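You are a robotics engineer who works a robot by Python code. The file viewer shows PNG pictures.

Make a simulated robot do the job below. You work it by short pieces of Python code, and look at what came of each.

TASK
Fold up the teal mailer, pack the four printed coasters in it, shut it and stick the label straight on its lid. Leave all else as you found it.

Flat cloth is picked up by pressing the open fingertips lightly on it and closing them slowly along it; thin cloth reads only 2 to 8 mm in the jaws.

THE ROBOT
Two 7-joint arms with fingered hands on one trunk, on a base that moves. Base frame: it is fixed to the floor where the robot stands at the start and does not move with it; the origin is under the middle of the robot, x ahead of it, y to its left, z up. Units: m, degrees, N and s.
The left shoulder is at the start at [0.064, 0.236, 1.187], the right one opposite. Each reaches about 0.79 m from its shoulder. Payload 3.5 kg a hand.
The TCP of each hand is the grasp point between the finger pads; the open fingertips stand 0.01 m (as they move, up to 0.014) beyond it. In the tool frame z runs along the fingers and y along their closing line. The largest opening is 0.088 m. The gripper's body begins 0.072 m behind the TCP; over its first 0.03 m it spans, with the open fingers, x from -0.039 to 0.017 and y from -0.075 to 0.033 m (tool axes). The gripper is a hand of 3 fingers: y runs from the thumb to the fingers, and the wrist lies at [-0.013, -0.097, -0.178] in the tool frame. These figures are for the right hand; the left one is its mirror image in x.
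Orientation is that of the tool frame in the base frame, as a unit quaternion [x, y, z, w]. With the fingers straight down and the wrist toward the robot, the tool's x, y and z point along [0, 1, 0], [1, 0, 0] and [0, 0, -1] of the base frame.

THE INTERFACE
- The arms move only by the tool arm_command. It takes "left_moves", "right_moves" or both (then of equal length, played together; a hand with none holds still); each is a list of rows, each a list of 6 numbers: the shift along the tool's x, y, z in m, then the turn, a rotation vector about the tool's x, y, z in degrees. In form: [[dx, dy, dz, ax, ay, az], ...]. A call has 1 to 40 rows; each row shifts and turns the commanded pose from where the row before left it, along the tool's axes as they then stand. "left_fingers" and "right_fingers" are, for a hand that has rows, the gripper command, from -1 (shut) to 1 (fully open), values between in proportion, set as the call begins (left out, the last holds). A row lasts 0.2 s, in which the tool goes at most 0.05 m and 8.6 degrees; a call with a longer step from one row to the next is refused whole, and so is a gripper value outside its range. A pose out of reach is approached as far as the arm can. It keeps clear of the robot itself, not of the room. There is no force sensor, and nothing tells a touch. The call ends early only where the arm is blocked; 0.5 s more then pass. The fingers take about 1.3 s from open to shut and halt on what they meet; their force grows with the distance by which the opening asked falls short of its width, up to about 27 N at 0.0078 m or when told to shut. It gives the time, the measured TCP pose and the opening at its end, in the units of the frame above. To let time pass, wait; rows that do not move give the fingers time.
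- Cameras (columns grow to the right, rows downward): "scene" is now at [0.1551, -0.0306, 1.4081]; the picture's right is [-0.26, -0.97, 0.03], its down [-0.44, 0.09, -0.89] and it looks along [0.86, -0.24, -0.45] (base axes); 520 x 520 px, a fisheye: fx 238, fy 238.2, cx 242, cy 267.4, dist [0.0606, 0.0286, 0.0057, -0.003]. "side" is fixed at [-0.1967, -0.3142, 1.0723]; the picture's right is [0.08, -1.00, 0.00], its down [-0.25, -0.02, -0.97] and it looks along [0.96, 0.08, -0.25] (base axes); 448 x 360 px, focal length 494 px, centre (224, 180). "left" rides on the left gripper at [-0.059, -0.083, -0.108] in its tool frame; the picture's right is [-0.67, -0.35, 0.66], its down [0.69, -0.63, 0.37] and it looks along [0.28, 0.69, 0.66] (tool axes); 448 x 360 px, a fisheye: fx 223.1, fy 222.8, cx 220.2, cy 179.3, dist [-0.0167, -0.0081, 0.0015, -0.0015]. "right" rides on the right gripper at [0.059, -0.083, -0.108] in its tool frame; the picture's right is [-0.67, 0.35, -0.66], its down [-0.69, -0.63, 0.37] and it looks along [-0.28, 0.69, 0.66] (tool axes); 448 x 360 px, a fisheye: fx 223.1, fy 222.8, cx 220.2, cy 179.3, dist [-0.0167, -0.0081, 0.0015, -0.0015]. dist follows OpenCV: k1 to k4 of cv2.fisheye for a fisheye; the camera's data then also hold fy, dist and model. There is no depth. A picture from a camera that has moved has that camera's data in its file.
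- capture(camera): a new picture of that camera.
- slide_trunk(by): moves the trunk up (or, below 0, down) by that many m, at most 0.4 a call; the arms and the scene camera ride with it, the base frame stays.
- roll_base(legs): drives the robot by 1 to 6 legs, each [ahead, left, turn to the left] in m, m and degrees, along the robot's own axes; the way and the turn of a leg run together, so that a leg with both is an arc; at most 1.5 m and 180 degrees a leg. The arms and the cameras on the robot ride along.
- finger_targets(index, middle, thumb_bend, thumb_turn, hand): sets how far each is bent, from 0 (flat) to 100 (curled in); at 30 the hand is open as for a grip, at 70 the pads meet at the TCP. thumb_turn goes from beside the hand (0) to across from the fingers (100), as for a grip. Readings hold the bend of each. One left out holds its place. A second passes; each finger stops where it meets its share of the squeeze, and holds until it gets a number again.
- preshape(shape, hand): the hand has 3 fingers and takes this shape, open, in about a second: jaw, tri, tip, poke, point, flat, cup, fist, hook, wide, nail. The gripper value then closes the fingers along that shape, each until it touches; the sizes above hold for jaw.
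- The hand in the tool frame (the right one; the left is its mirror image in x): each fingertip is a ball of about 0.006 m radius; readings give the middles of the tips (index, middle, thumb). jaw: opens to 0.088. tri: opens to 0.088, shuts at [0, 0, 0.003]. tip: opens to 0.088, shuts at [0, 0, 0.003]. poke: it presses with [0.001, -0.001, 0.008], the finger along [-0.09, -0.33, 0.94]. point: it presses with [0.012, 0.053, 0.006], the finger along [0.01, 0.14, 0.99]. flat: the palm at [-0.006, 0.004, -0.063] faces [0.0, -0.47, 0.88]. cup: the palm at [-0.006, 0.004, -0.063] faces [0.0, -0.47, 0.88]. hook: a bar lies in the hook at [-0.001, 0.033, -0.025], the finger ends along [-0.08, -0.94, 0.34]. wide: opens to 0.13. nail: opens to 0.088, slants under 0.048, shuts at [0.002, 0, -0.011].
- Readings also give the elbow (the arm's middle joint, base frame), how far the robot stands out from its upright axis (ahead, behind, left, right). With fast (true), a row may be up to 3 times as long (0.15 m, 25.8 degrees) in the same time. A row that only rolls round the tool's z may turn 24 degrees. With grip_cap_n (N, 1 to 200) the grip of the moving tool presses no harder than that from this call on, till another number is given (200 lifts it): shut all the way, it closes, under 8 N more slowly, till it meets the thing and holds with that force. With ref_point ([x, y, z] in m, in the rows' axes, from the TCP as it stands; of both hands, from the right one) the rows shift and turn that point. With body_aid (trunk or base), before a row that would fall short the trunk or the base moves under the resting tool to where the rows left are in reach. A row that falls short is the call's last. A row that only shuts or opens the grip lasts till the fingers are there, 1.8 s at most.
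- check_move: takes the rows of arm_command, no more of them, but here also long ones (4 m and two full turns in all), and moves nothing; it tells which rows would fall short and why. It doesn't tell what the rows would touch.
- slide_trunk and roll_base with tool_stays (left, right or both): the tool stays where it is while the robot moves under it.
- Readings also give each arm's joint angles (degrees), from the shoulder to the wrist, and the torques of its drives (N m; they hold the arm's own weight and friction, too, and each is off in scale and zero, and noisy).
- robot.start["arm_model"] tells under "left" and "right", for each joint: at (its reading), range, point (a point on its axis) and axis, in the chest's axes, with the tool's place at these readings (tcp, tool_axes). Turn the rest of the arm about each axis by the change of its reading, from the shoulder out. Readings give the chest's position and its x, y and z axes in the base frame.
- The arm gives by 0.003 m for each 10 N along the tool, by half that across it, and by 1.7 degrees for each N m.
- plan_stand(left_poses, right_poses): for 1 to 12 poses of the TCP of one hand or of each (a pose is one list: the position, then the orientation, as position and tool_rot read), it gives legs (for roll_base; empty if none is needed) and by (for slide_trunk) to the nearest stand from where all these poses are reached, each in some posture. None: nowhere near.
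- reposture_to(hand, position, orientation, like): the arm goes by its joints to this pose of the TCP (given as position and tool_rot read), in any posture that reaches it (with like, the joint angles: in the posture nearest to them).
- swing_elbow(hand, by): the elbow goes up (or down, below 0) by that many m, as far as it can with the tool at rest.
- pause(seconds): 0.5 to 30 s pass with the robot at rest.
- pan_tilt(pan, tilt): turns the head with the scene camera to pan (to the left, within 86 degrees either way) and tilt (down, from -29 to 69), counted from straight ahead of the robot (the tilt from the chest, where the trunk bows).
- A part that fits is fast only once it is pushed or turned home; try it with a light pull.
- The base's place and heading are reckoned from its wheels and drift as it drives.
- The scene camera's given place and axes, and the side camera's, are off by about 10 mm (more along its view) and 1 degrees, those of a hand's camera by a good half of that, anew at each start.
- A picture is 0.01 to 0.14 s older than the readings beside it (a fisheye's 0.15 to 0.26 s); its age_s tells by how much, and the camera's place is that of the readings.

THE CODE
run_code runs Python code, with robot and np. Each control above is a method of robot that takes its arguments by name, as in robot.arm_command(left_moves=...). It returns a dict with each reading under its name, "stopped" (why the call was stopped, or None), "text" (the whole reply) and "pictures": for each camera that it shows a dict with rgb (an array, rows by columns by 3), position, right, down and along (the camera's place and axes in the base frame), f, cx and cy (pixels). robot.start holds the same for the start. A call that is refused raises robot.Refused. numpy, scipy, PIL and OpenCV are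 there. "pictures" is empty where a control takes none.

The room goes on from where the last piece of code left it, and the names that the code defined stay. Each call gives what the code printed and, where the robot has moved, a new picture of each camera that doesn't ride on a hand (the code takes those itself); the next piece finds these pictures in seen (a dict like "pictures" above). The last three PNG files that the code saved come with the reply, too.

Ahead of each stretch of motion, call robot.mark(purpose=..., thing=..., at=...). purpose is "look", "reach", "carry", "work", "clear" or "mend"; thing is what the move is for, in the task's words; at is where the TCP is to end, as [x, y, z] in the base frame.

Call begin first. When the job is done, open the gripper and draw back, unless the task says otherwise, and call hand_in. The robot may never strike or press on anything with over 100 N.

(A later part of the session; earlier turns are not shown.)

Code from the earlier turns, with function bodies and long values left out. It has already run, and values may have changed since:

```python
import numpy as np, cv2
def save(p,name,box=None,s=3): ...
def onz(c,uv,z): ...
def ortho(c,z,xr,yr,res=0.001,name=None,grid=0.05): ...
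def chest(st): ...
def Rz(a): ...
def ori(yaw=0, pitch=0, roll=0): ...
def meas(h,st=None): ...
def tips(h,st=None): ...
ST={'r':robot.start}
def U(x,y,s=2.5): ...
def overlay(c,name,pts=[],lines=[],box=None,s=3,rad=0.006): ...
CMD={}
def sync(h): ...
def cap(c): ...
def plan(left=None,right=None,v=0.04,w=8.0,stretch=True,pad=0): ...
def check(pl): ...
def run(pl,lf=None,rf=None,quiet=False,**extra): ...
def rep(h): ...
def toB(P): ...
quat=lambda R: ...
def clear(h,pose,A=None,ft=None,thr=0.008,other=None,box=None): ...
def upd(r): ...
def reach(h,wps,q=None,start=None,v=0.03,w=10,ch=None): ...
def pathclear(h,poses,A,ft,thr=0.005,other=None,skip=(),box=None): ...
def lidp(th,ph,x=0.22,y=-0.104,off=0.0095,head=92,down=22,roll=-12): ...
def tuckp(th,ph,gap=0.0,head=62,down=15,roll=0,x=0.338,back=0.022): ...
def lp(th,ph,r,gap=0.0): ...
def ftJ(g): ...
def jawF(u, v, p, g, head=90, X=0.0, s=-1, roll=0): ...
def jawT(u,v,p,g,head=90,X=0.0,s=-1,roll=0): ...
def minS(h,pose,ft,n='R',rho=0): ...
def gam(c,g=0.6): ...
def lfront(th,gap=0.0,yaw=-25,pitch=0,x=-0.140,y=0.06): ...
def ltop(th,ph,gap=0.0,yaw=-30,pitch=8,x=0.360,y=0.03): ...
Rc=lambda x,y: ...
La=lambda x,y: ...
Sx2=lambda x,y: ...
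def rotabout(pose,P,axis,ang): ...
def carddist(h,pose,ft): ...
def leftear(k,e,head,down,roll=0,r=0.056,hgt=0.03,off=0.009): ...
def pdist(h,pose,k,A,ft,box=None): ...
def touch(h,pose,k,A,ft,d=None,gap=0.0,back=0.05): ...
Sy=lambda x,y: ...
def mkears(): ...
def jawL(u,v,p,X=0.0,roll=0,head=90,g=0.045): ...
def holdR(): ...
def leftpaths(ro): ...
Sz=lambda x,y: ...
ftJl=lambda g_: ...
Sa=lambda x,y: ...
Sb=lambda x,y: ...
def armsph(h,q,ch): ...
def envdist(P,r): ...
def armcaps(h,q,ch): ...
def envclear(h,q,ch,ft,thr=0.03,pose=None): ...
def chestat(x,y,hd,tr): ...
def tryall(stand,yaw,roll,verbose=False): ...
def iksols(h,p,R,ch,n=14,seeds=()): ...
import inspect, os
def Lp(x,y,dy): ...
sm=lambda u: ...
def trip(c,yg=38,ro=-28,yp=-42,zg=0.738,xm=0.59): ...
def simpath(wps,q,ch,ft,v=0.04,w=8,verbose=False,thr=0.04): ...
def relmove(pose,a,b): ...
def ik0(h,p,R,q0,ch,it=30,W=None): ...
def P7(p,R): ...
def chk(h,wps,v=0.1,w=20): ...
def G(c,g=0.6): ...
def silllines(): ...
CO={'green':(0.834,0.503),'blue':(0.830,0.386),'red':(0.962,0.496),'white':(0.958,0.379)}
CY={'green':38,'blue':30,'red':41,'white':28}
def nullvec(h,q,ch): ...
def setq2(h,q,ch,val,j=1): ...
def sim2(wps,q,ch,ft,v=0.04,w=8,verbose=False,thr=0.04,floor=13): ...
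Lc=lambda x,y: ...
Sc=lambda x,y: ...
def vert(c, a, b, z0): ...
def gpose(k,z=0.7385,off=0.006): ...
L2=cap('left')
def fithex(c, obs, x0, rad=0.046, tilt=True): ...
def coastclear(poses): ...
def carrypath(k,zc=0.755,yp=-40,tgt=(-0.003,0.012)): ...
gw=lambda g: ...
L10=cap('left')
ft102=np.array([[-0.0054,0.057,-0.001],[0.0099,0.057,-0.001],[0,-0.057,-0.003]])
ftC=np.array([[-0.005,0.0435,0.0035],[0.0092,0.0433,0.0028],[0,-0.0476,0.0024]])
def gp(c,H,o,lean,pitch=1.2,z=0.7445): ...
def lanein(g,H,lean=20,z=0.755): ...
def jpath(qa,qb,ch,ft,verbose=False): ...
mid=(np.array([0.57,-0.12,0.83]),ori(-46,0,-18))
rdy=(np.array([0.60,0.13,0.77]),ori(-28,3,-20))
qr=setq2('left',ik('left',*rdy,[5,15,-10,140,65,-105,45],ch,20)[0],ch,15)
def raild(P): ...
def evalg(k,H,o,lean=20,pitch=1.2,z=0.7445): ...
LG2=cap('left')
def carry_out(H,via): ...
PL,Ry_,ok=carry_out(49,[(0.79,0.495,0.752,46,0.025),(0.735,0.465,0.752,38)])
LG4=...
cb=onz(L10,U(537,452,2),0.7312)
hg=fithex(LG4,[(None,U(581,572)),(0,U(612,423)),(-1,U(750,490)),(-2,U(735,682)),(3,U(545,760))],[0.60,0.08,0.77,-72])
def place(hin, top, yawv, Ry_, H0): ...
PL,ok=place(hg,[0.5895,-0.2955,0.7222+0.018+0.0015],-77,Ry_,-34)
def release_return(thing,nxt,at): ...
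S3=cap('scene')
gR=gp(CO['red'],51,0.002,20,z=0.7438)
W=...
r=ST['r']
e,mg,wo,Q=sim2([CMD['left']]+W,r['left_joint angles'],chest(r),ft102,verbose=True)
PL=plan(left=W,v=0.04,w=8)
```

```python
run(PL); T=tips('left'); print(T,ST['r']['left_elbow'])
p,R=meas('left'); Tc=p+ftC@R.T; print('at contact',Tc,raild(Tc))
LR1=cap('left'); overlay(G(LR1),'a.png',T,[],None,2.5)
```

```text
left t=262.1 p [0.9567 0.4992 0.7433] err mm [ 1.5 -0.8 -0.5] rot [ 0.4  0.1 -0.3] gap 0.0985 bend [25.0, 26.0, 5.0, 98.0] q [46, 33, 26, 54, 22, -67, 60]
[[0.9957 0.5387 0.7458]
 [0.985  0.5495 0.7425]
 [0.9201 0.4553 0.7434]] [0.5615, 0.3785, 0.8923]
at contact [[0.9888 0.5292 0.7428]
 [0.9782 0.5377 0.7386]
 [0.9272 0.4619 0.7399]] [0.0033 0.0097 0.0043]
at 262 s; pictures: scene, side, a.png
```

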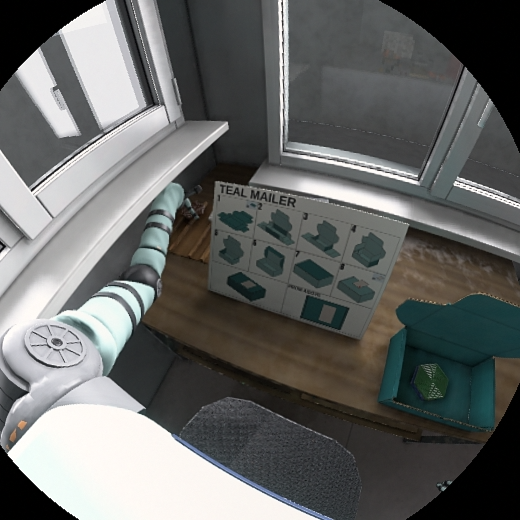

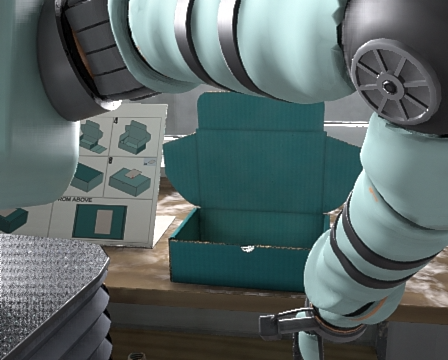

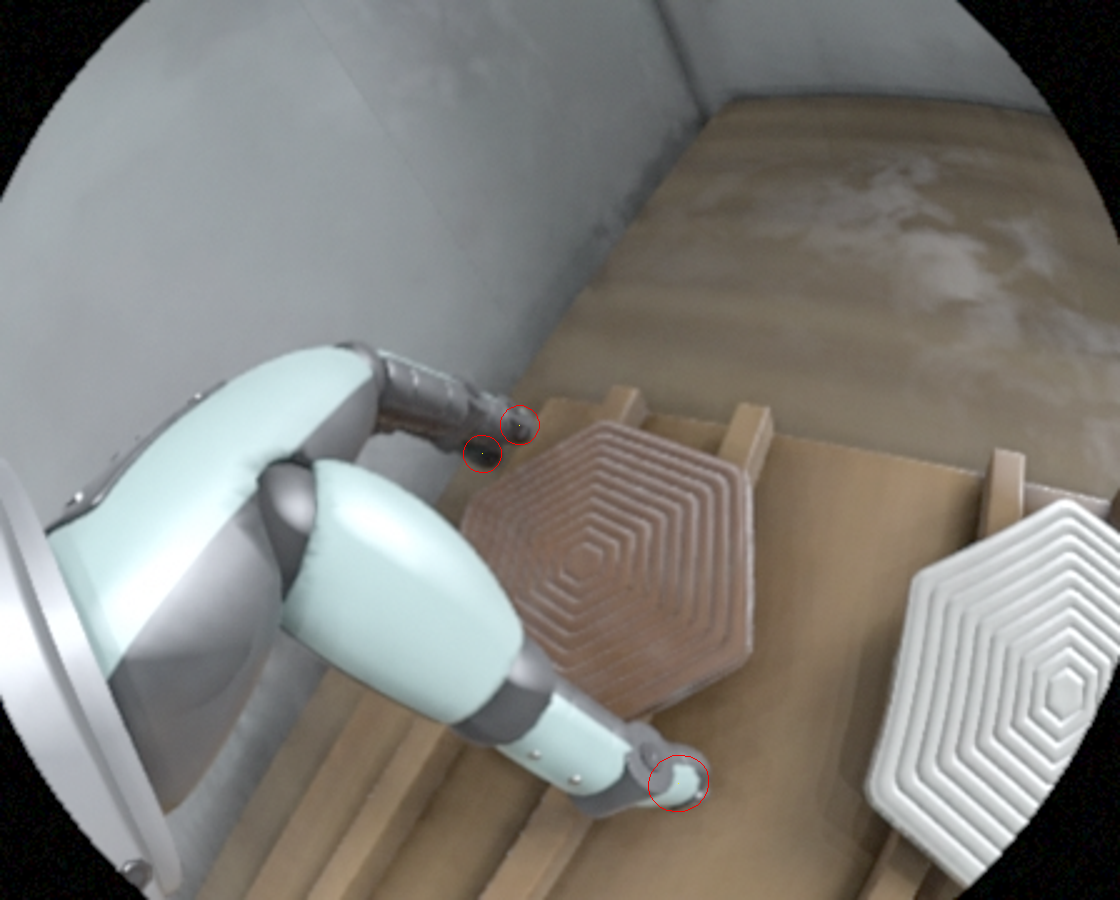

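```python
run({'left':[CMD['left']]*5},lf=-1,grip_cap_n=5); print(tips('left'),ST['r']['left_fingertips'])
LR2=cap('left'); overlay(G(LR2,0.7),'b.png',tips('left'),[],(170,150,320,330),5)
ft=np.array(ST['r']['left_fingertips']); span=ft[:2,1].mean()-ft[2,1]; print('span',span)
if 0.088<span<0.096:
    robot.mark(purpose='carry',thing='red printed coaster',at=[0.592,-0.296,0.75])
    PL,Ry_,ok=carry_out(51,[(0.90,0.492,0.753,49,0.025),(0.80,0.47,0.752,44),(0.725,0.43,0.752,34)])
    if ok:
        run(PL); print(ST['r']['left_fingertips'],ST['r']['left_elbow'])
        LR4=cap('left'); overlay(G(LR4,0.8),'a.png',tips('left'),[],None,2.5)
```

```text
left t=263.9 p [0.9567 0.4989 0.7438] err mm [ 1.5 -1.1  0. ] rot [ 0.4  0.1 -0.3] gap 0.0773 bend [35.0, 35.0, 34.0, 97.0] q [47, 33, 26, 54, 22, -67, 60]
[[0.9896 0.5296 0.744 ]
 [0.9794 0.5388 0.7396]
 [0.9272 0.4618 0.7403]] [[-0.0054, 0.0446, 0.0029], [0.009, 0.0451, 0.0024], [0.0002, -0.0475, 0.0024]]
span 0.09235
0.0 4 {'sill:wrist': 12, 'wall:f': 24, 'card:f': 30}
22 [{'card': 22}, {'card': 24}, {'card': 29}]
every row is in reach
left fingertips at the last pose, as now bent (base frame): [[0.633, 0.05, 0.767], [0.641, 0.061, 0.762], [0.561, 0.106, 0.765]]
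left t=269.3 p [0.6009 0.08   0.7673] err mm [ 0.9  0.  -0.7] rot [ 0.2  0.3 -0.3] gap 0.0745 bend [36.0, 35.0, 37.0, 98.0] q [6, 12, -13, 137, 64, -106, 44]
[[-0.0054, 0.0446, 0.0029], [0.0091, 0.0447, 0.0022], [0.0002, -0.0475, 0.0024]] [0.3479, 0.3247, 0.7802]
at 269 s; pictures: scene, side, b.png, a.png
```

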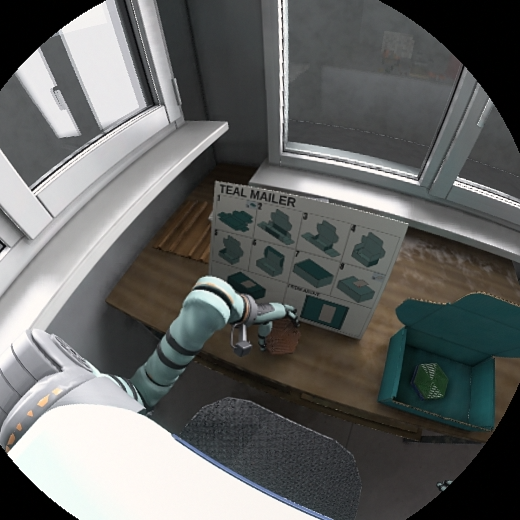

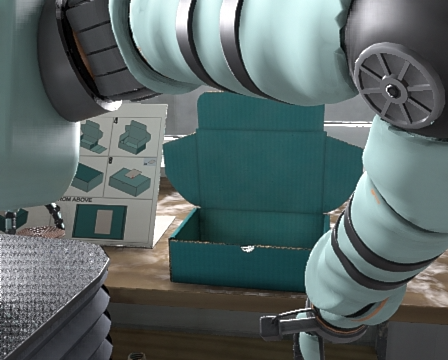

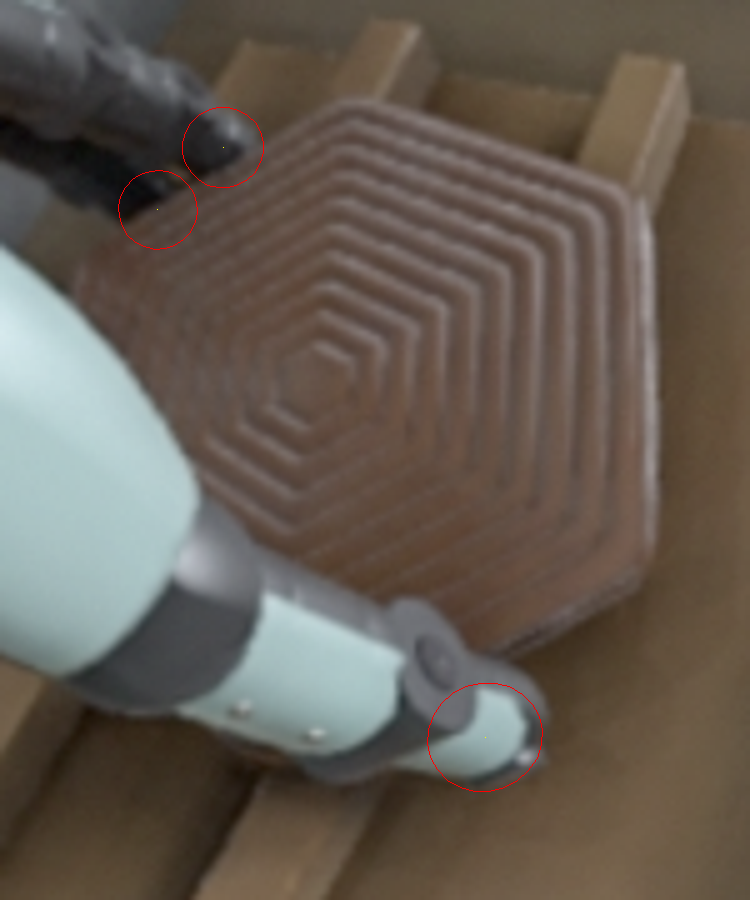

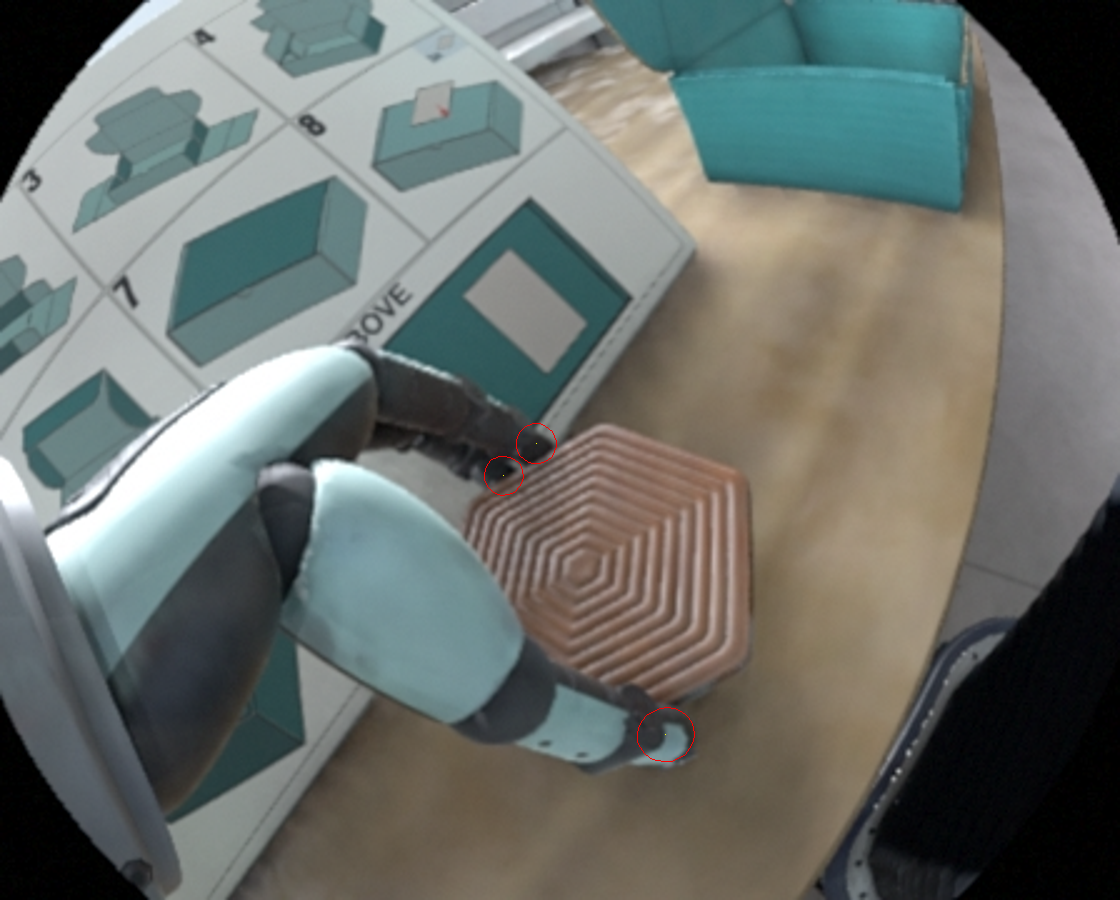

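```python
hr=fithex(LR4,[(None,U(583,567)),(0,U(604,423)),(-1,U(744,471)),(-2,U(747,657)),(1,U(474,500))],[0.60,0.08,0.77,-70]); print(hr,meas('left')[0])
hr=fithex(LR4,[(None,U(583,567)),(0,U(604,423)),(-1,U(744,471)),(-2,U(747,657)),(1,U(474,500))],[0.60,0.08,0.77,-70],tilt=False); print(hr)
hr=(np.r_[hr[0][:2],meas('left')[0][2]+0.0005],hr[1],hr[2])
PL,ok=place(hr,[0.588,-0.2935,0.7222+0.027+0.003],-77,Ry_,-34)
if ok:
    run(PL); print(tips('left'),ST['r']['left_elbow'])
    LR5=cap('left'); overlay(G(LR5,0.6),'a.png',tips('left'),[],None,2.5)
```

```text
(array([0.5987, 0.0791, 0.7667]), np.float64(-66.79364245371082), array([-1.1157,  1.3565]), np.float64(0.7697085798803585)) [0.6009 0.08   0.7673]
(array([0.599 , 0.0788, 0.7663]), np.float64(-66.50166198711075), array([-0.0019,  0.0027]), np.float64(1.3876296466905558))
yaw -44.49833801288925 tcp [ 0.5901 -0.2927  0.7517]
every row is in reach
left fingertips at the last pose, as now bent (base frame): [[0.616, -0.328, 0.75], [0.626, -0.319, 0.745], [0.555, -0.26, 0.747]]
left t=272.4 p [ 0.5904 -0.2923  0.7532] err mm [0.3 0.4 1.5] rot [ 0.3  0.1 -0.3] gap 0.0744 bend [36.0, 35.0, 37.0, 98.0] q [82, -2, -80, 73, 53, -57, 90]
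[[ 0.6178 -0.328   0.7531]
 [ 0.6277 -0.3183  0.7488]
 [ 0.5563 -0.2593  0.7501]] [0.5955, 0.1123, 0.9605]
at 272 s; pictures: scene, side, a.png
```

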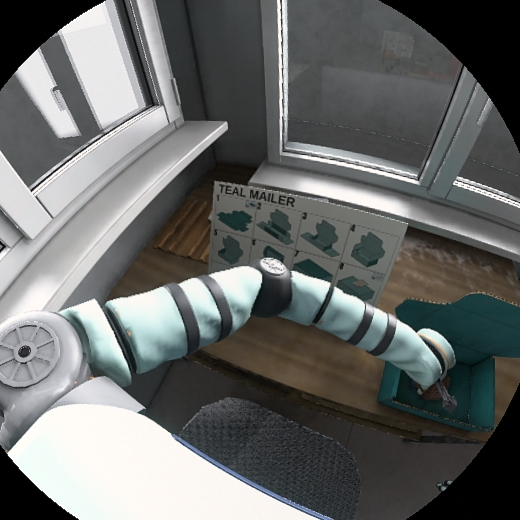

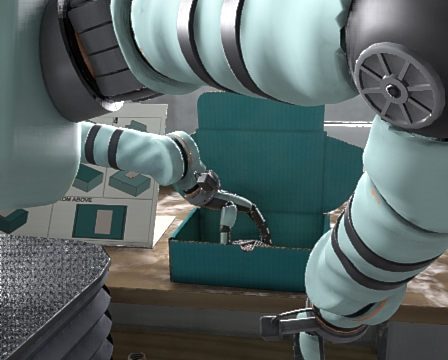

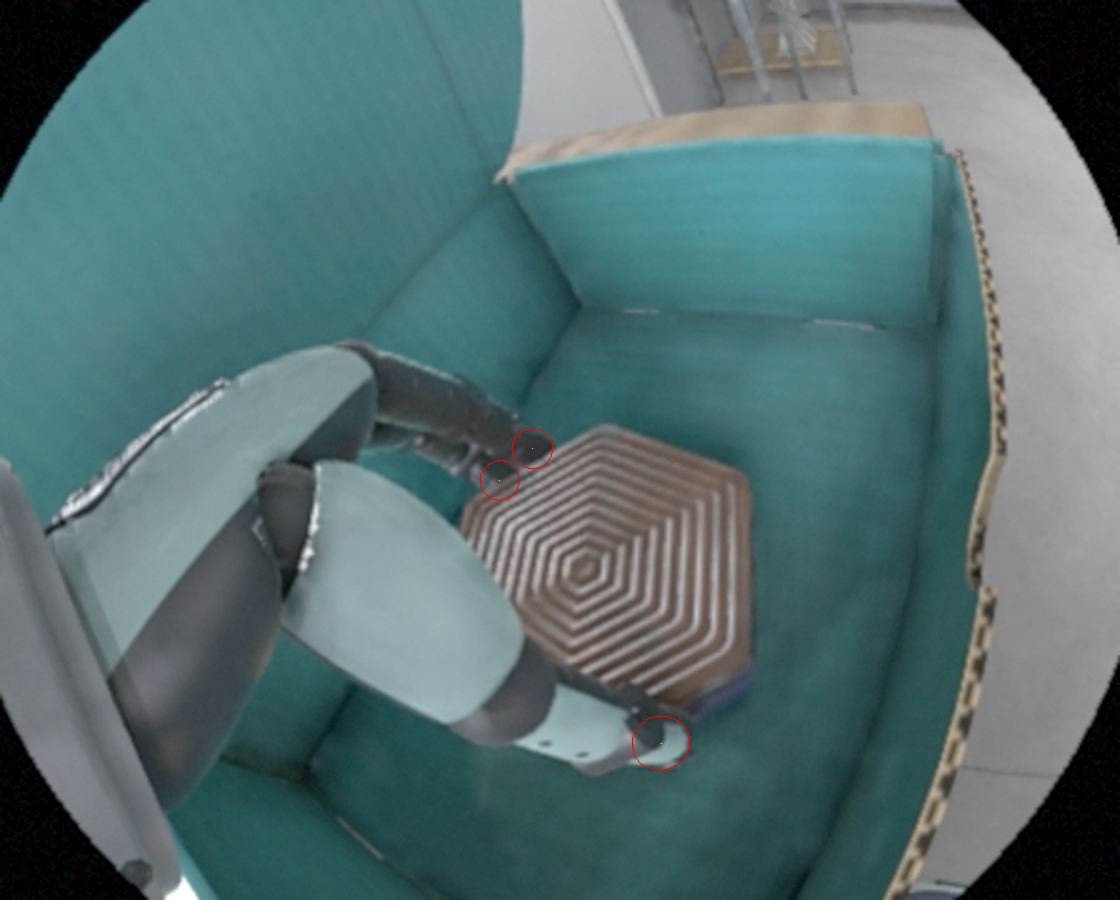

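```python
src=inspect.getsource(release_return).replace("(p+[0,0,0.001],R,0.0007)","(p+[0,0,dz],R,abs(dz)/1.45)").replace("def release_return(thing,nxt,at)","def release_return(thing,nxt,at,dz=0.001)"); exec(src)
release_return('red printed coaster','white printed coaster',[0.952,0.38,0.744],dz=-0.0025)
print(fithex(LR1,[(None,U(1065,694)),(0,U(1065,498)),(1,U(914,577)),(2,U(867,792))],[0.952,0.38,0.746,2],tilt=False), onz(LR1,U(1065,694),0.7465))
r=ST['r']
def wayW(g,H,lean):
    return [(np.array([0.612,0.22,0.762]),ori(-12,4,-20)),(np.array([0.625,0.32,0.755]),ori(10,6,-lean)),(np.array([0.69,0.395,0.755]),ori(26,6,-lean)),(np.array([0.82,0.405,0.755]),ori(H-6,6,-lean)),
   (np.r_[g[0][:2]-[0.012,-0.003],0.756],ori(H-1,5,-lean)),(np.r_[g[0][:2],0.753],ori(H,3.5,-lean),0.012),(g[0],g[1],0.006)]
for H,o,lean in [(44,0,20),(44,0,24),(42,0,22),(26,0.013,20),(28,0.012,16)]:
    g=gp(CO['white'],H,o,lean); e,mg,wo,Q=sim2([CMD['left']]+wayW(g,H,lean),r['left_joint angles'],chest(r),ft102); print(H,o,lean,e,mg,wo,evalg('white',H,o,lean))
S4=cap('scene'); save(G(S4),'a.png',(360,290,520,450),5)
```

```text
left t=274.2 p [ 0.5697 -0.12    0.8285] err mm [-0.3  0.  -1.5] rot [-0.3 -0.1 -0.1] gap 0.1031 bend [26.0, 25.0, 0.0, 100.0] q [82, 30, -79, 122, 60, -76, 106]
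[0.6544, 0.2644, 1.0017]
{'card:f': 33}
left t=276.7 p [0.6008 0.1304 0.7702] err mm [0. 0. 0.] rot [0. 0. 0.] gap 0.1031 bend [26.0, 25.0, 0.0, 100.0] q [-1, 14, -5, 141, 65, -101, 40]
None [0.3119, 0.3462, 0.7877]
(array([0.9552, 0.3806, 0.7427]), np.float64(4.24741502441745), array([-0.001 ,  0.0006]), np.float64(0.6337544801401123)) [0.9543 0.3819 0.7465]
44 0 20 0.0 3 {'card:f': 18, 'sill:wrist': 21, 'card:cam': -3, 'card:wr': 13, 'card:fo': 8, 'sill:wr': 33} (array([0.0009, 0.0062, 0.0015]), array([ 0.0037,  0.017 , -0.0103]), array([0.7438, 0.7396, 0.7412]))
44 0 24 0.0 3 {'card:f': 18, 'sill:wrist': 25, 'card:cam': 4, 'card:wr': 21, 'card:fo': 15} (array([0.0013, 0.0058, 0.0016]), array([ 0.0036,  0.0166, -0.0104]), array([0.7442, 0.7391, 0.7413]))
42 0 22 0.0 3 {'card:f': 18, 'sill:wrist': 23, 'card:cam': 3, 'card:wr': 22, 'card:fo': 16} (array([0.0007, 0.0051, 0.0006]), array([ 0.002 ,  0.0153, -0.0088]), array([0.744 , 0.7394, 0.7413]))
26 0.013 20 0.0 3 {'card:f': 18, 'sill:wrist': 17, 'card:cam': 23} (array([0.0006, 0.0078, 0.0012]), array([0.0023, 0.0158, 0.0169]), array([0.7438, 0.7396, 0.7412]))
28 0.012 16 0.0 3 {'card:f': 18, 'sill:wrist': 13, 'card:cam': 15} (array([ 0.0003,  0.0084, -0.0007]), array([0.003 , 0.0169, 0.0145]), array([0.7434, 0.7402, 0.7412]))
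at 277 s; pictures: scene, side, a.png
```

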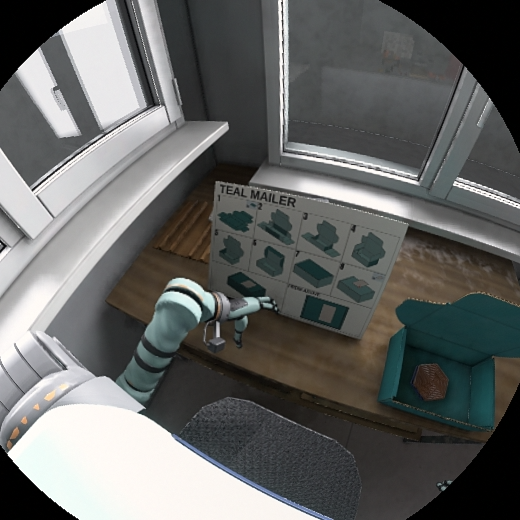

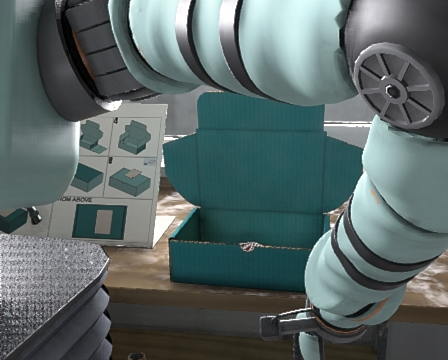

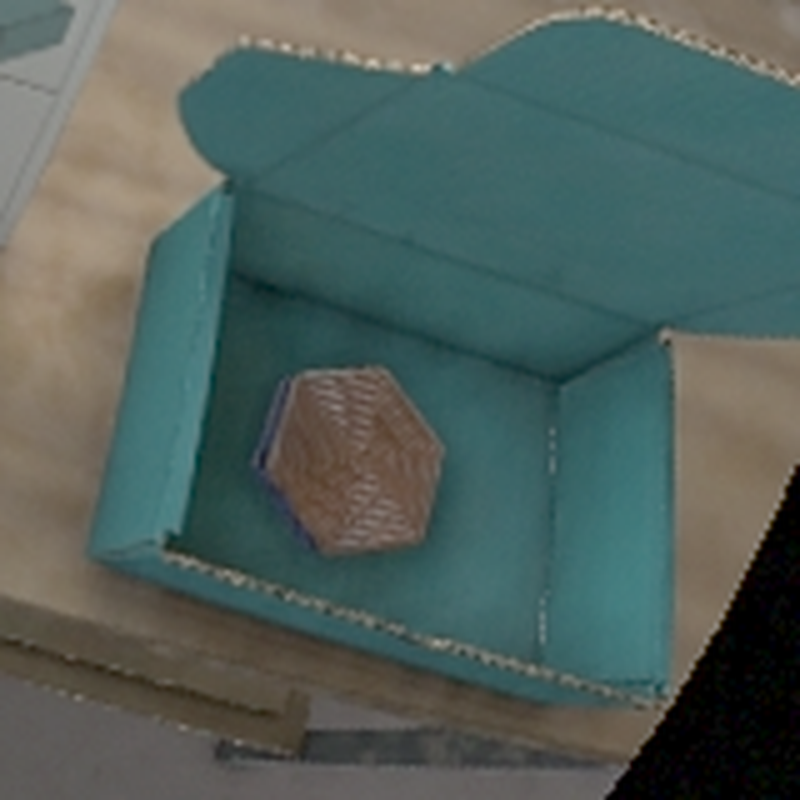

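```python
CO['white']=(0.9535,0.381); CY['white']=33.5; H=44.5; lean=25
gW=gp(CO['white'],H,0.0005,lean,z=0.7445); print(evalg('white',H,0.0005,lean))
W=[(np.array([0.612,0.22,0.762]),ori(-12,4,-20)),(np.array([0.625,0.32,0.755]),ori(10,6,-22)),(np.array([0.69,0.40,0.756]),ori(26,6,-lean)),(np.array([0.80,0.425,0.757]),ori(36,6,-lean)),(np.array([0.89,0.41,0.757]),ori(41,6,-lean)),
   (np.r_[gW[0][:2]+[-0.012,0.005],0.757],ori(H-1,5,-lean)),(np.r_[gW[0][:2],0.754],ori(H,3.5,-lean),0.012),(gW[0],gW[1],0.006)]
r=ST['r']; e,mg,wo,Q=sim2([CMD['left']]+W,r['left_joint angles'],chest(r),ft102); print(e,mg,wo,Q[-1].round())
PL=plan(left=W,v=0.04,w=8); c=check(PL)
if min(wo.values())>14 and 'every row is in reach' in c['text'].split('\n')[0]:
    run(PL); T=tips('left'); r=ST['r']; print(T,r['left_elbow'],envclear('left',r['left_joint angles'],chest(r),r['left_fingertips'],0.06))
    p,R=meas('left'); Tc=p+ftC@R.T; print('at contact',Tc,raild(Tc))
    LW1=cap('left'); overlay(G(LW1),'a.png',T,[],None,2.5)
```

```text
(array([0.0021, 0.0074, 0.0007]), array([ 0.0033,  0.0162, -0.0092]), array([0.7444, 0.739 , 0.7413]))
0.0 3 {'card:f': 18, 'sill:wrist': 25, 'card:cam': 21, 'card:wr': 27, 'card:fo': 17} [ 43.  20.  25.  70.  21. -71.  64.]
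every row is in reach
left fingertips at the last pose, as now bent (base frame): [[0.995, 0.42, 0.751], [0.987, 0.43, 0.743], [0.912, 0.344, 0.747]]
left t=280.5 p [0.9548 0.3823 0.7443] err mm [ 0.2 -0.5 -0.2] rot [0.  0.1 0.1] gap 0.1031 bend [26.0, 25.0, 0.0, 100.0] q [42, 21, 24, 71, 22, -72, 65]
[[0.9976 0.4187 0.7501]
 [0.9889 0.4293 0.7418]
 [0.9143 0.3425 0.7465]] [0.5406, 0.3262, 0.8468] {'card:fo': 21, 'sill:wrist': 35}
at contact [[0.99   0.4086 0.7441]
 [0.9807 0.4179 0.7388]
 [0.9217 0.3482 0.7411]] [0.0017 0.0069 0.001 ]
at 280 s; pictures: scene, side, a.png
```

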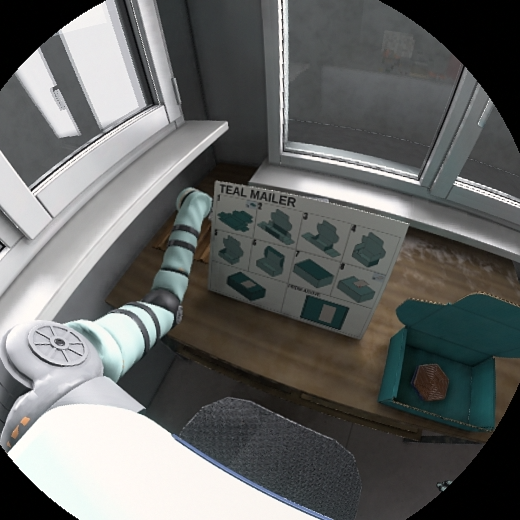

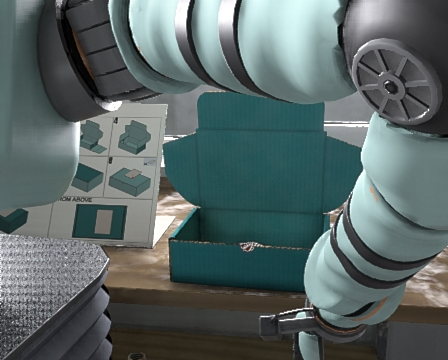

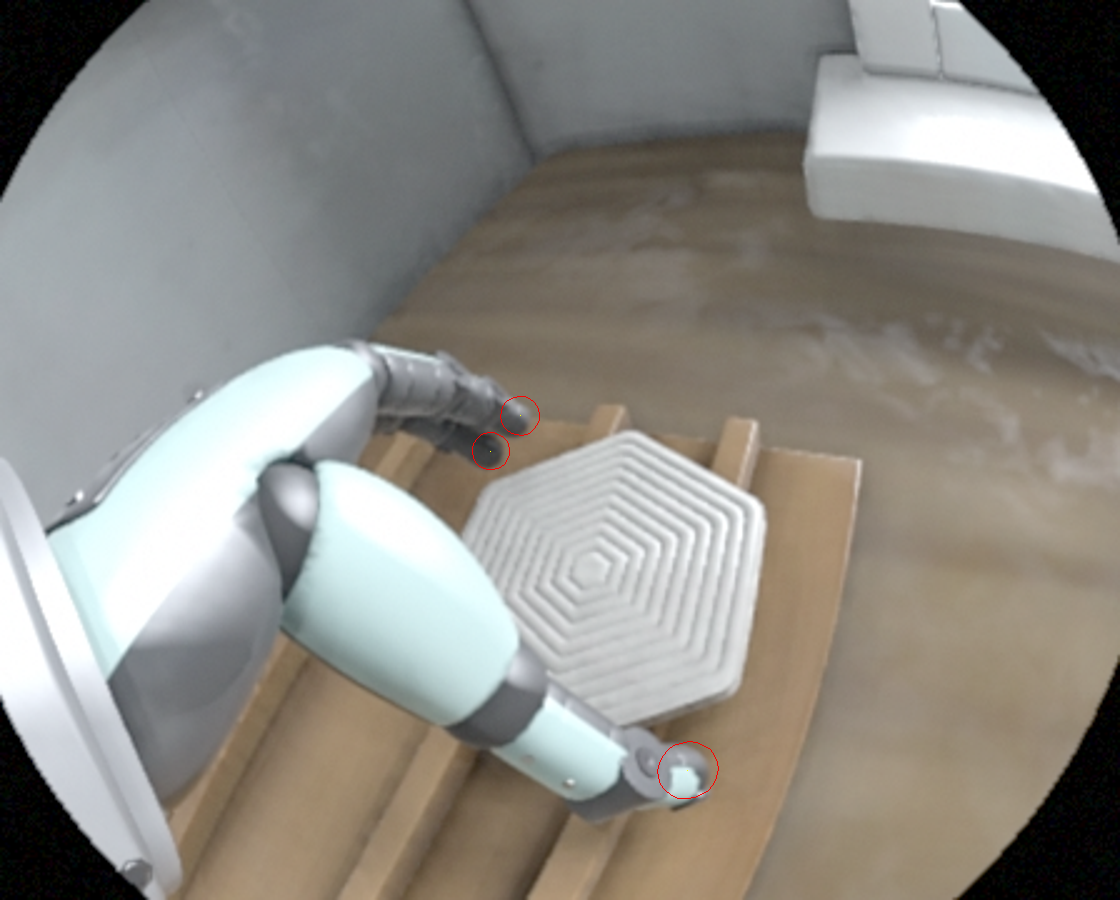

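```python
print(fithex(LW1,[(None,U(591,571)),(0,U(632,430)),(-1,U(765,508)),(-2,U(737,690)),(1,U(485,488))],[0.953,0.38,0.746,3],tilt=False))
run({'left':[CMD['left']]*6},lf=-1,grip_cap_n=5); print(tips('left'),ST['r']['left_fingertips'])
LW2=cap('left'); overlay(G(LW2,0.9),'b.png',tips('left'),[],(170,150,320,330),5)
ft=np.array(ST['r']['left_fingertips']); span=ft[:2,1].mean()-ft[2,1]; print('span',span)
```

```text
(array([0.9533, 0.3797, 0.7454]), np.float64(4.459835354653198), array([ 0.0016, -0.    ]), np.float64(1.0973166235765461))
left t=282.6 p [0.9532 0.383  0.7455] err mm [-1.4  0.2  1. ] rot [-0.1  0.   0.1] gap 0.0808 bend [36.0, 34.0, 32.0, 97.0] q [42, 21, 24, 71, 22, -72, 65]
[[0.9881 0.4082 0.7449]
 [0.9802 0.4202 0.7384]
 [0.9193 0.348  0.7428]] [[-0.0053, 0.0425, 0.0041], [0.0102, 0.0452, 0.004], [-0.0003, -0.0488, 0.0021]]
span 0.09265000000000001
at 283 s; pictures: scene, side, b.png
```

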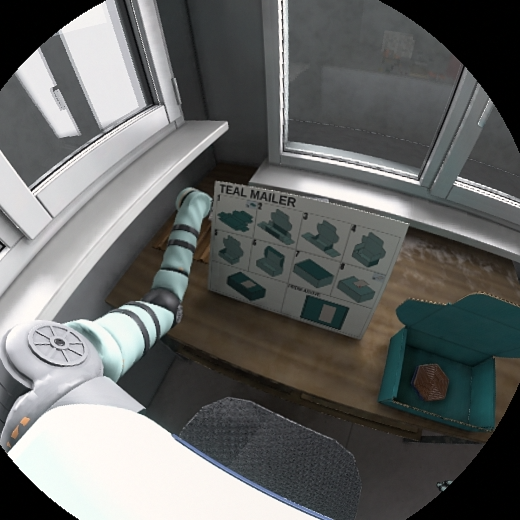

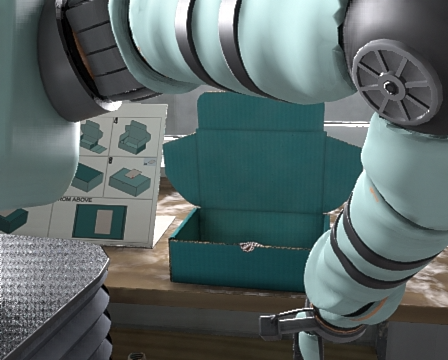

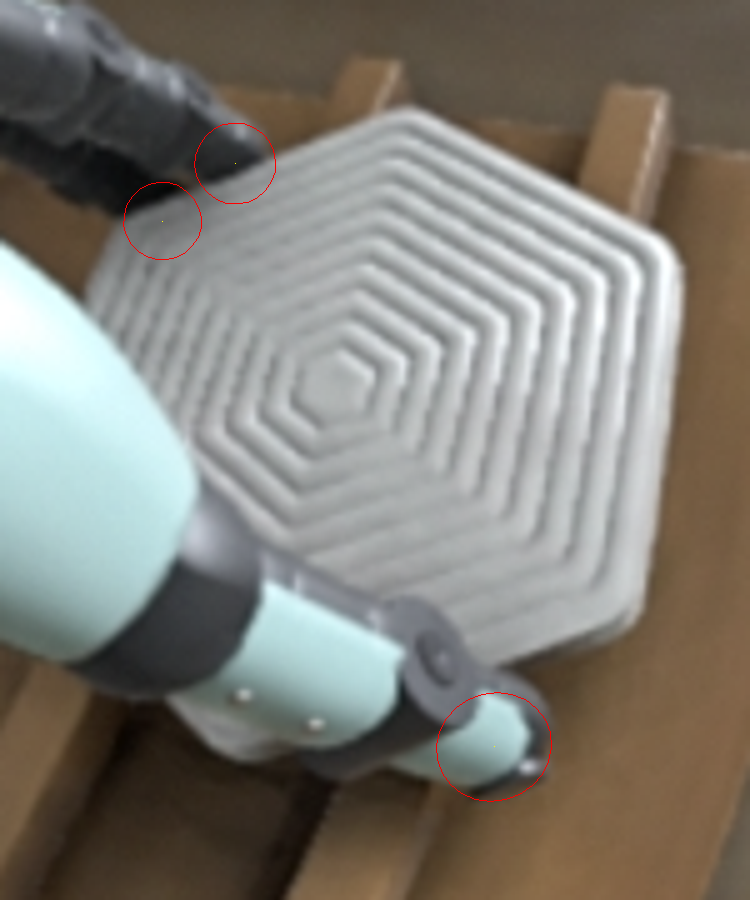

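```python
robot.mark(purpose='carry',thing='white printed coaster',at=[0.592,-0.296,0.76])
PL,Ry_,ok=carry_out(44.5,[(0.92,0.40,0.755,43,0.02),(0.87,0.418,0.755,40),(0.79,0.425,0.755,35),(0.72,0.41,0.754,29)])
if ok:
    run(PL); print(ST['r']['left_fingertips'],ST['r']['left_elbow'])
    LW4=cap('left'); overlay(G(LW4,0.9),'a.png',tips('left'),[],None,2.5)
```

```text
0.0 6 {'card:fo': 19, 'sill:wrist': 18, 'card:wr': 33, 'card:cam': 33, 'card:f': 29}
21 [{'card': 25}, {'card': 21}, {'card': 29}, {'card': 30}]
every row is in reach
left fingertips at the last pose, as now bent (base frame): [[0.632, 0.051, 0.767], [0.641, 0.061, 0.762], [0.558, 0.106, 0.765]]
left t=287.3 p [0.5993 0.0811 0.7686] err mm [-0.7  1.1  0.6] rot [ 0.2 -0.2  0.1] gap 0.0803 bend [36.0, 35.0, 32.0, 97.0] q [6, 14, -11, 136, 68, -103, 44]
[[-0.0053, 0.0425, 0.0041], [0.0102, 0.0452, 0.004], [-0.0003, -0.0488, 0.0021]] [0.3463, 0.3348, 0.7816]
at 287 s; pictures: scene, side, a.png
```

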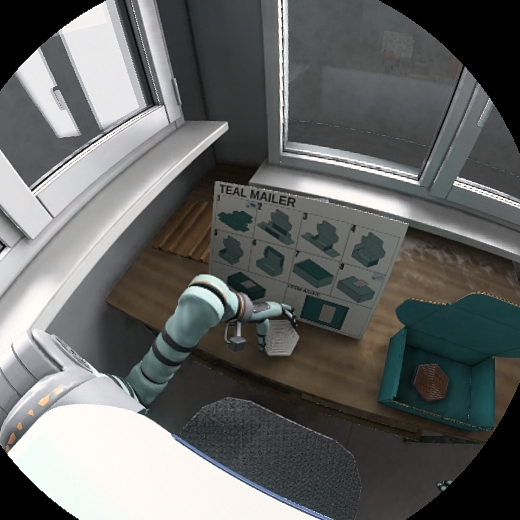

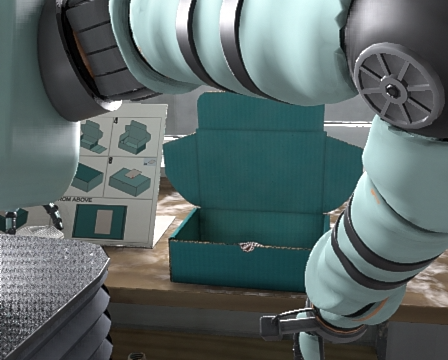

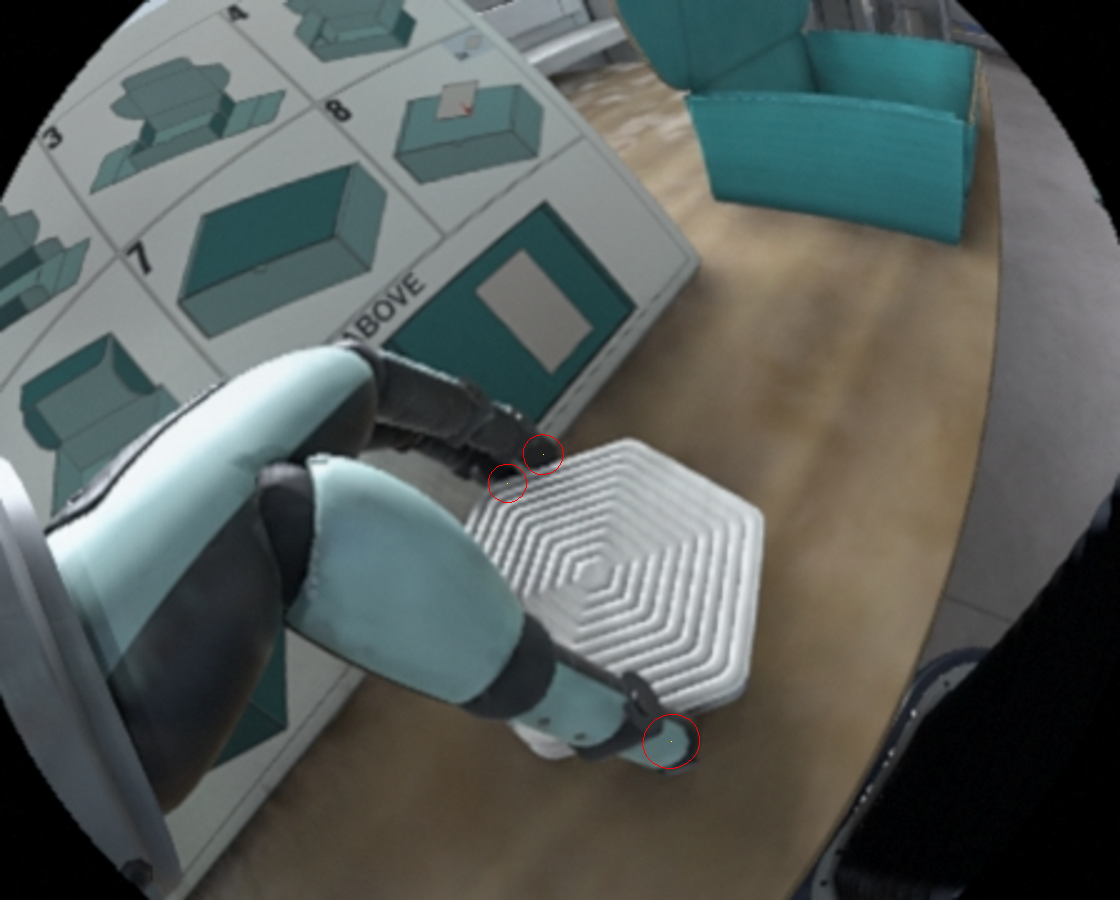

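```python
hw=fithex(LW4,[(None,U(593,574)),(0,U(632,436)),(-1,U(763,514)),(-2,U(745,690)),(3,U(550,760)),(1,U(484,494))],[0.60,0.08,0.77,-73]); print(hw,meas('left')[0])
hw=(np.r_[hw[0][:2],meas('left')[0][2]+0.000],hw[1],hw[2])
PL,ok=place(hw,[0.588,-0.2935,0.7222+0.036+0.002],-77,Ry_,-34)
if ok:
    run(PL); print(tips('left'),ST['r']['left_elbow'])
    LW5=cap('left'); overlay(G(LW5,0.6),'a.png',tips('left'),[],None,2.5)
```

```text
(array([0.5949, 0.0802, 0.7658]), np.float64(-71.55901124510328), array([ 0.3417, -4.6364]), np.float64(2.255094206464179)) [0.5993 0.0811 0.7686]
yaw -39.44098875489672 tcp [ 0.5924 -0.293   0.7602]
every row is in reach
left fingertips at the last pose, as now bent (base frame): [[0.622, -0.325, 0.758], [0.632, -0.316, 0.753], [0.554, -0.263, 0.756]]
left t=290.4 p [ 0.5928 -0.294   0.7596] err mm [ 0.4 -1.  -0.6] rot [0.1 0.2 0.4] gap 0.0613 bend [43.0, 43.0, 41.0, 98.0] q [76, -2, -75, 75, 48, -60, 94]
[[ 0.6163 -0.3202  0.7595]
 [ 0.6248 -0.3122  0.7536]
 [ 0.5605 -0.2703  0.7576]] [0.5851, 0.1243, 0.9381]
at 290 s; pictures: scene, side, a.png
```

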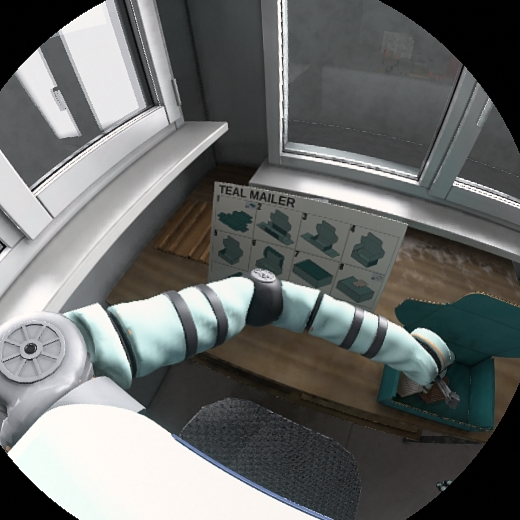

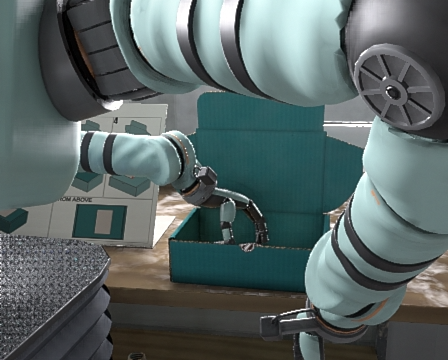

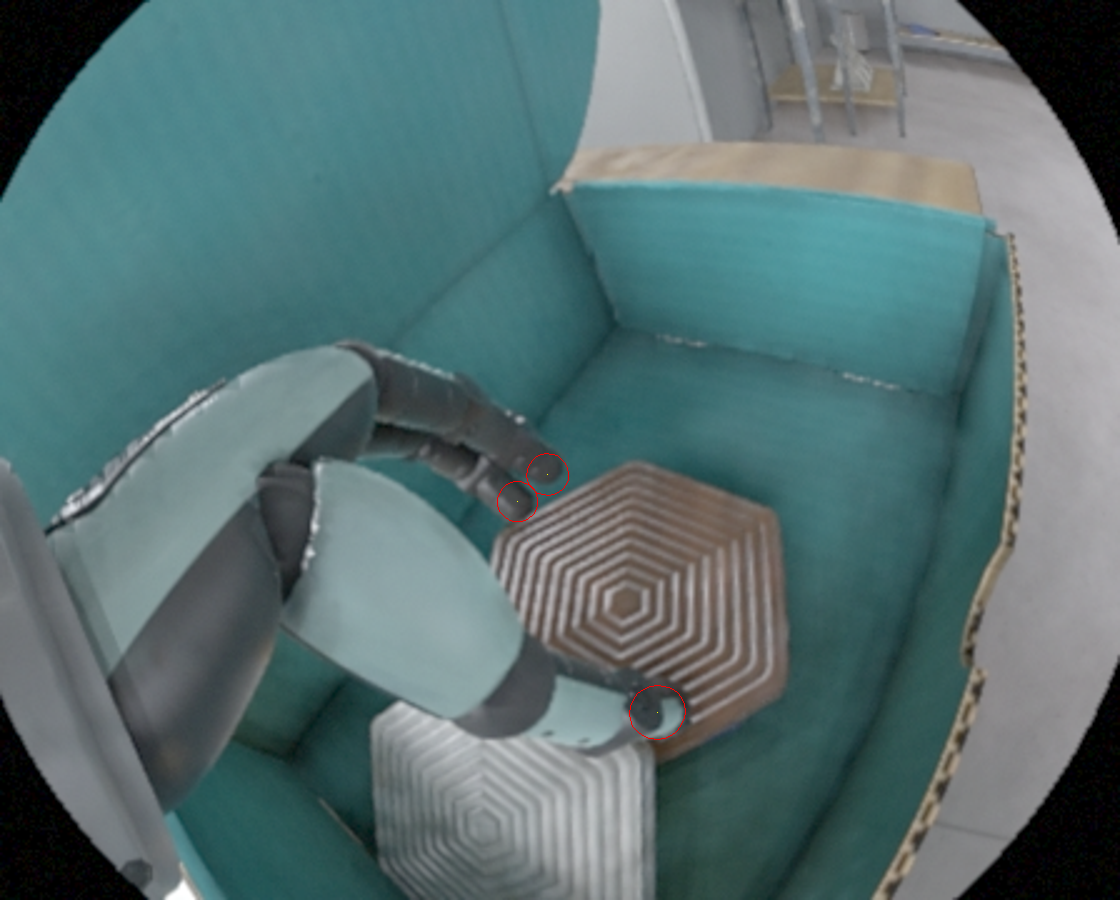

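```python
S5_=cap('scene'); save(G(S5_),'a.png',(370,320,490,440),8)
save(G(LW5,0.7),'b.png',(120,230,320,360),6)
print(fithex(LW5,[(None,U(625,604)),(0,U(640,461)),(-1,U(776,513)),(-2,U(785,692)),(1,U(498,535))],[0.59,-0.3,0.749,-77]))
print(LW5['position'],toB(LW5['position']))
```

```text
(array([ 0.5818, -0.2936,  0.7509]), np.float64(-70.55494616878879), array([-1.1625,  1.7045]), np.float64(1.1951558033906622))
[ 0.5314 -0.2522  0.8758] [-0.0646  0.0492  0.1536]
at 290 s; pictures: a.png, b.png
```

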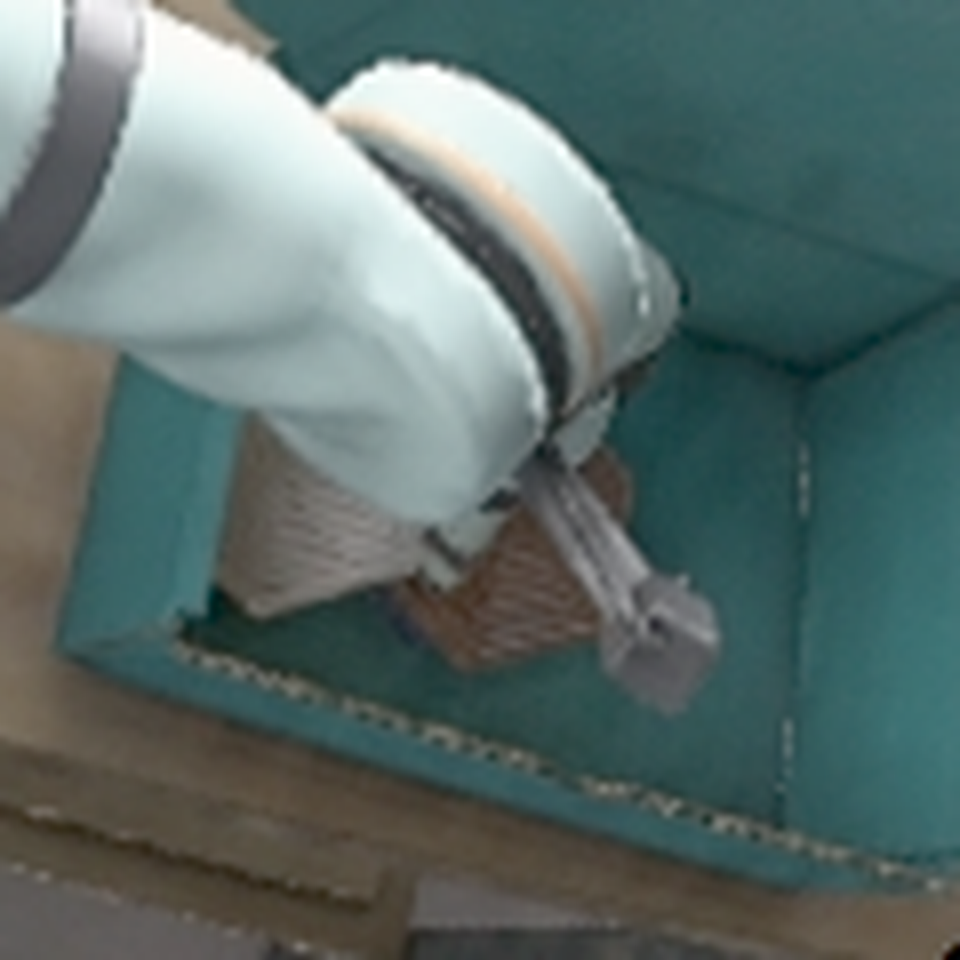

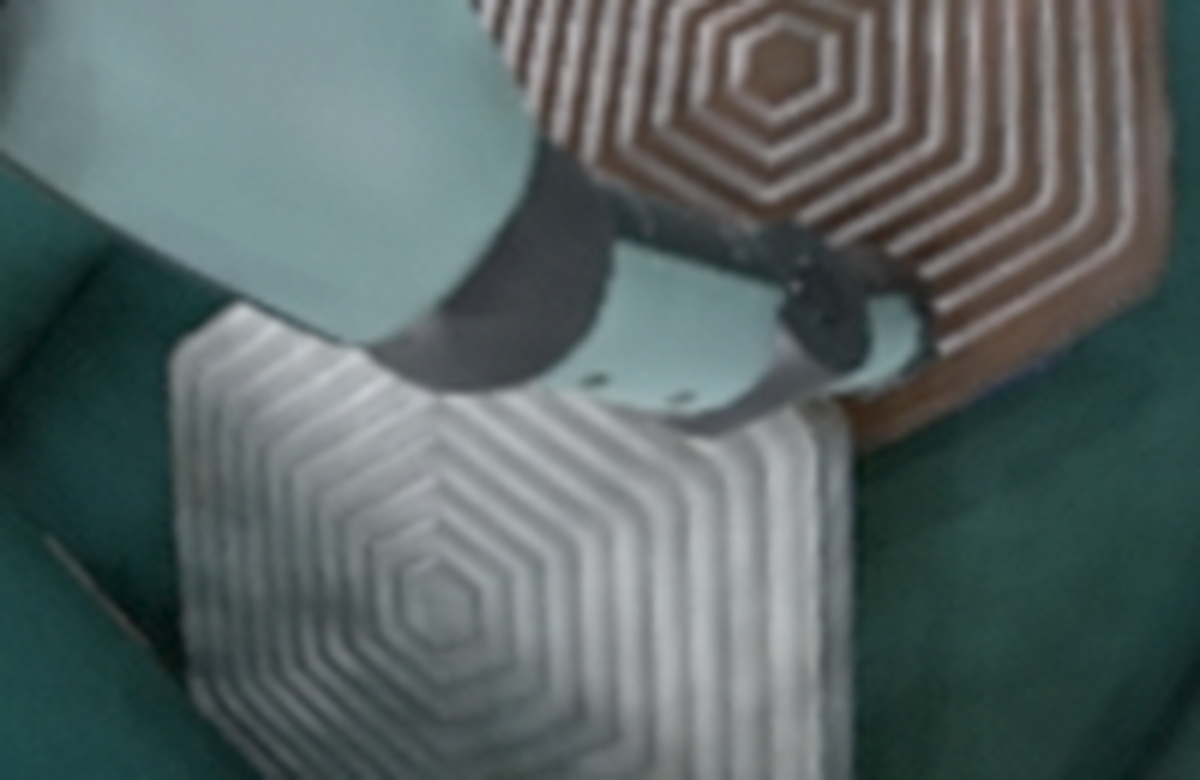

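```python
robot.mark(purpose='clear',thing='white printed coaster',at=[0.56,-0.20,0.86])
p,R=CMD['left']
W=[(p+[0,0,0.012],R,0.012),(p+[-0.003,0.003,0.04],R),(np.array([0.578,-0.265,0.83]),R),(np.array([0.565,-0.20,0.845]),ori(-35,0,-20))]
PL=plan(left=W,v=0.04,w=8)
for q_ in PL['left'][1:]:
    c=clear('left',q_,None,ft102,0.012)
    if c: print(q_[0].round(3),c)
run(PL,lf=gw(0.098),grip_cap_n=200); print(ST['r']['left_elbow'])
LW6=cap('left'); S6_=cap('scene'); save(G(LW6,0.7),'a.png',None,2.5); save(G(S6_),'b.png',(370,320,490,440),8)
```

```text
left t=291.9 p [ 0.564  -0.202   0.8427] err mm [-1.  -2.  -2.3] rot [-0.1 -0.2  0.4] gap 0.0992 bend [28.0, 26.0, 10.0, 98.0] q [84, 13, -74, 109, 61, -90, 120]
[0.6349, 0.1801, 0.9833]
at 292 s; pictures: scene, side, a.png, b.png
```

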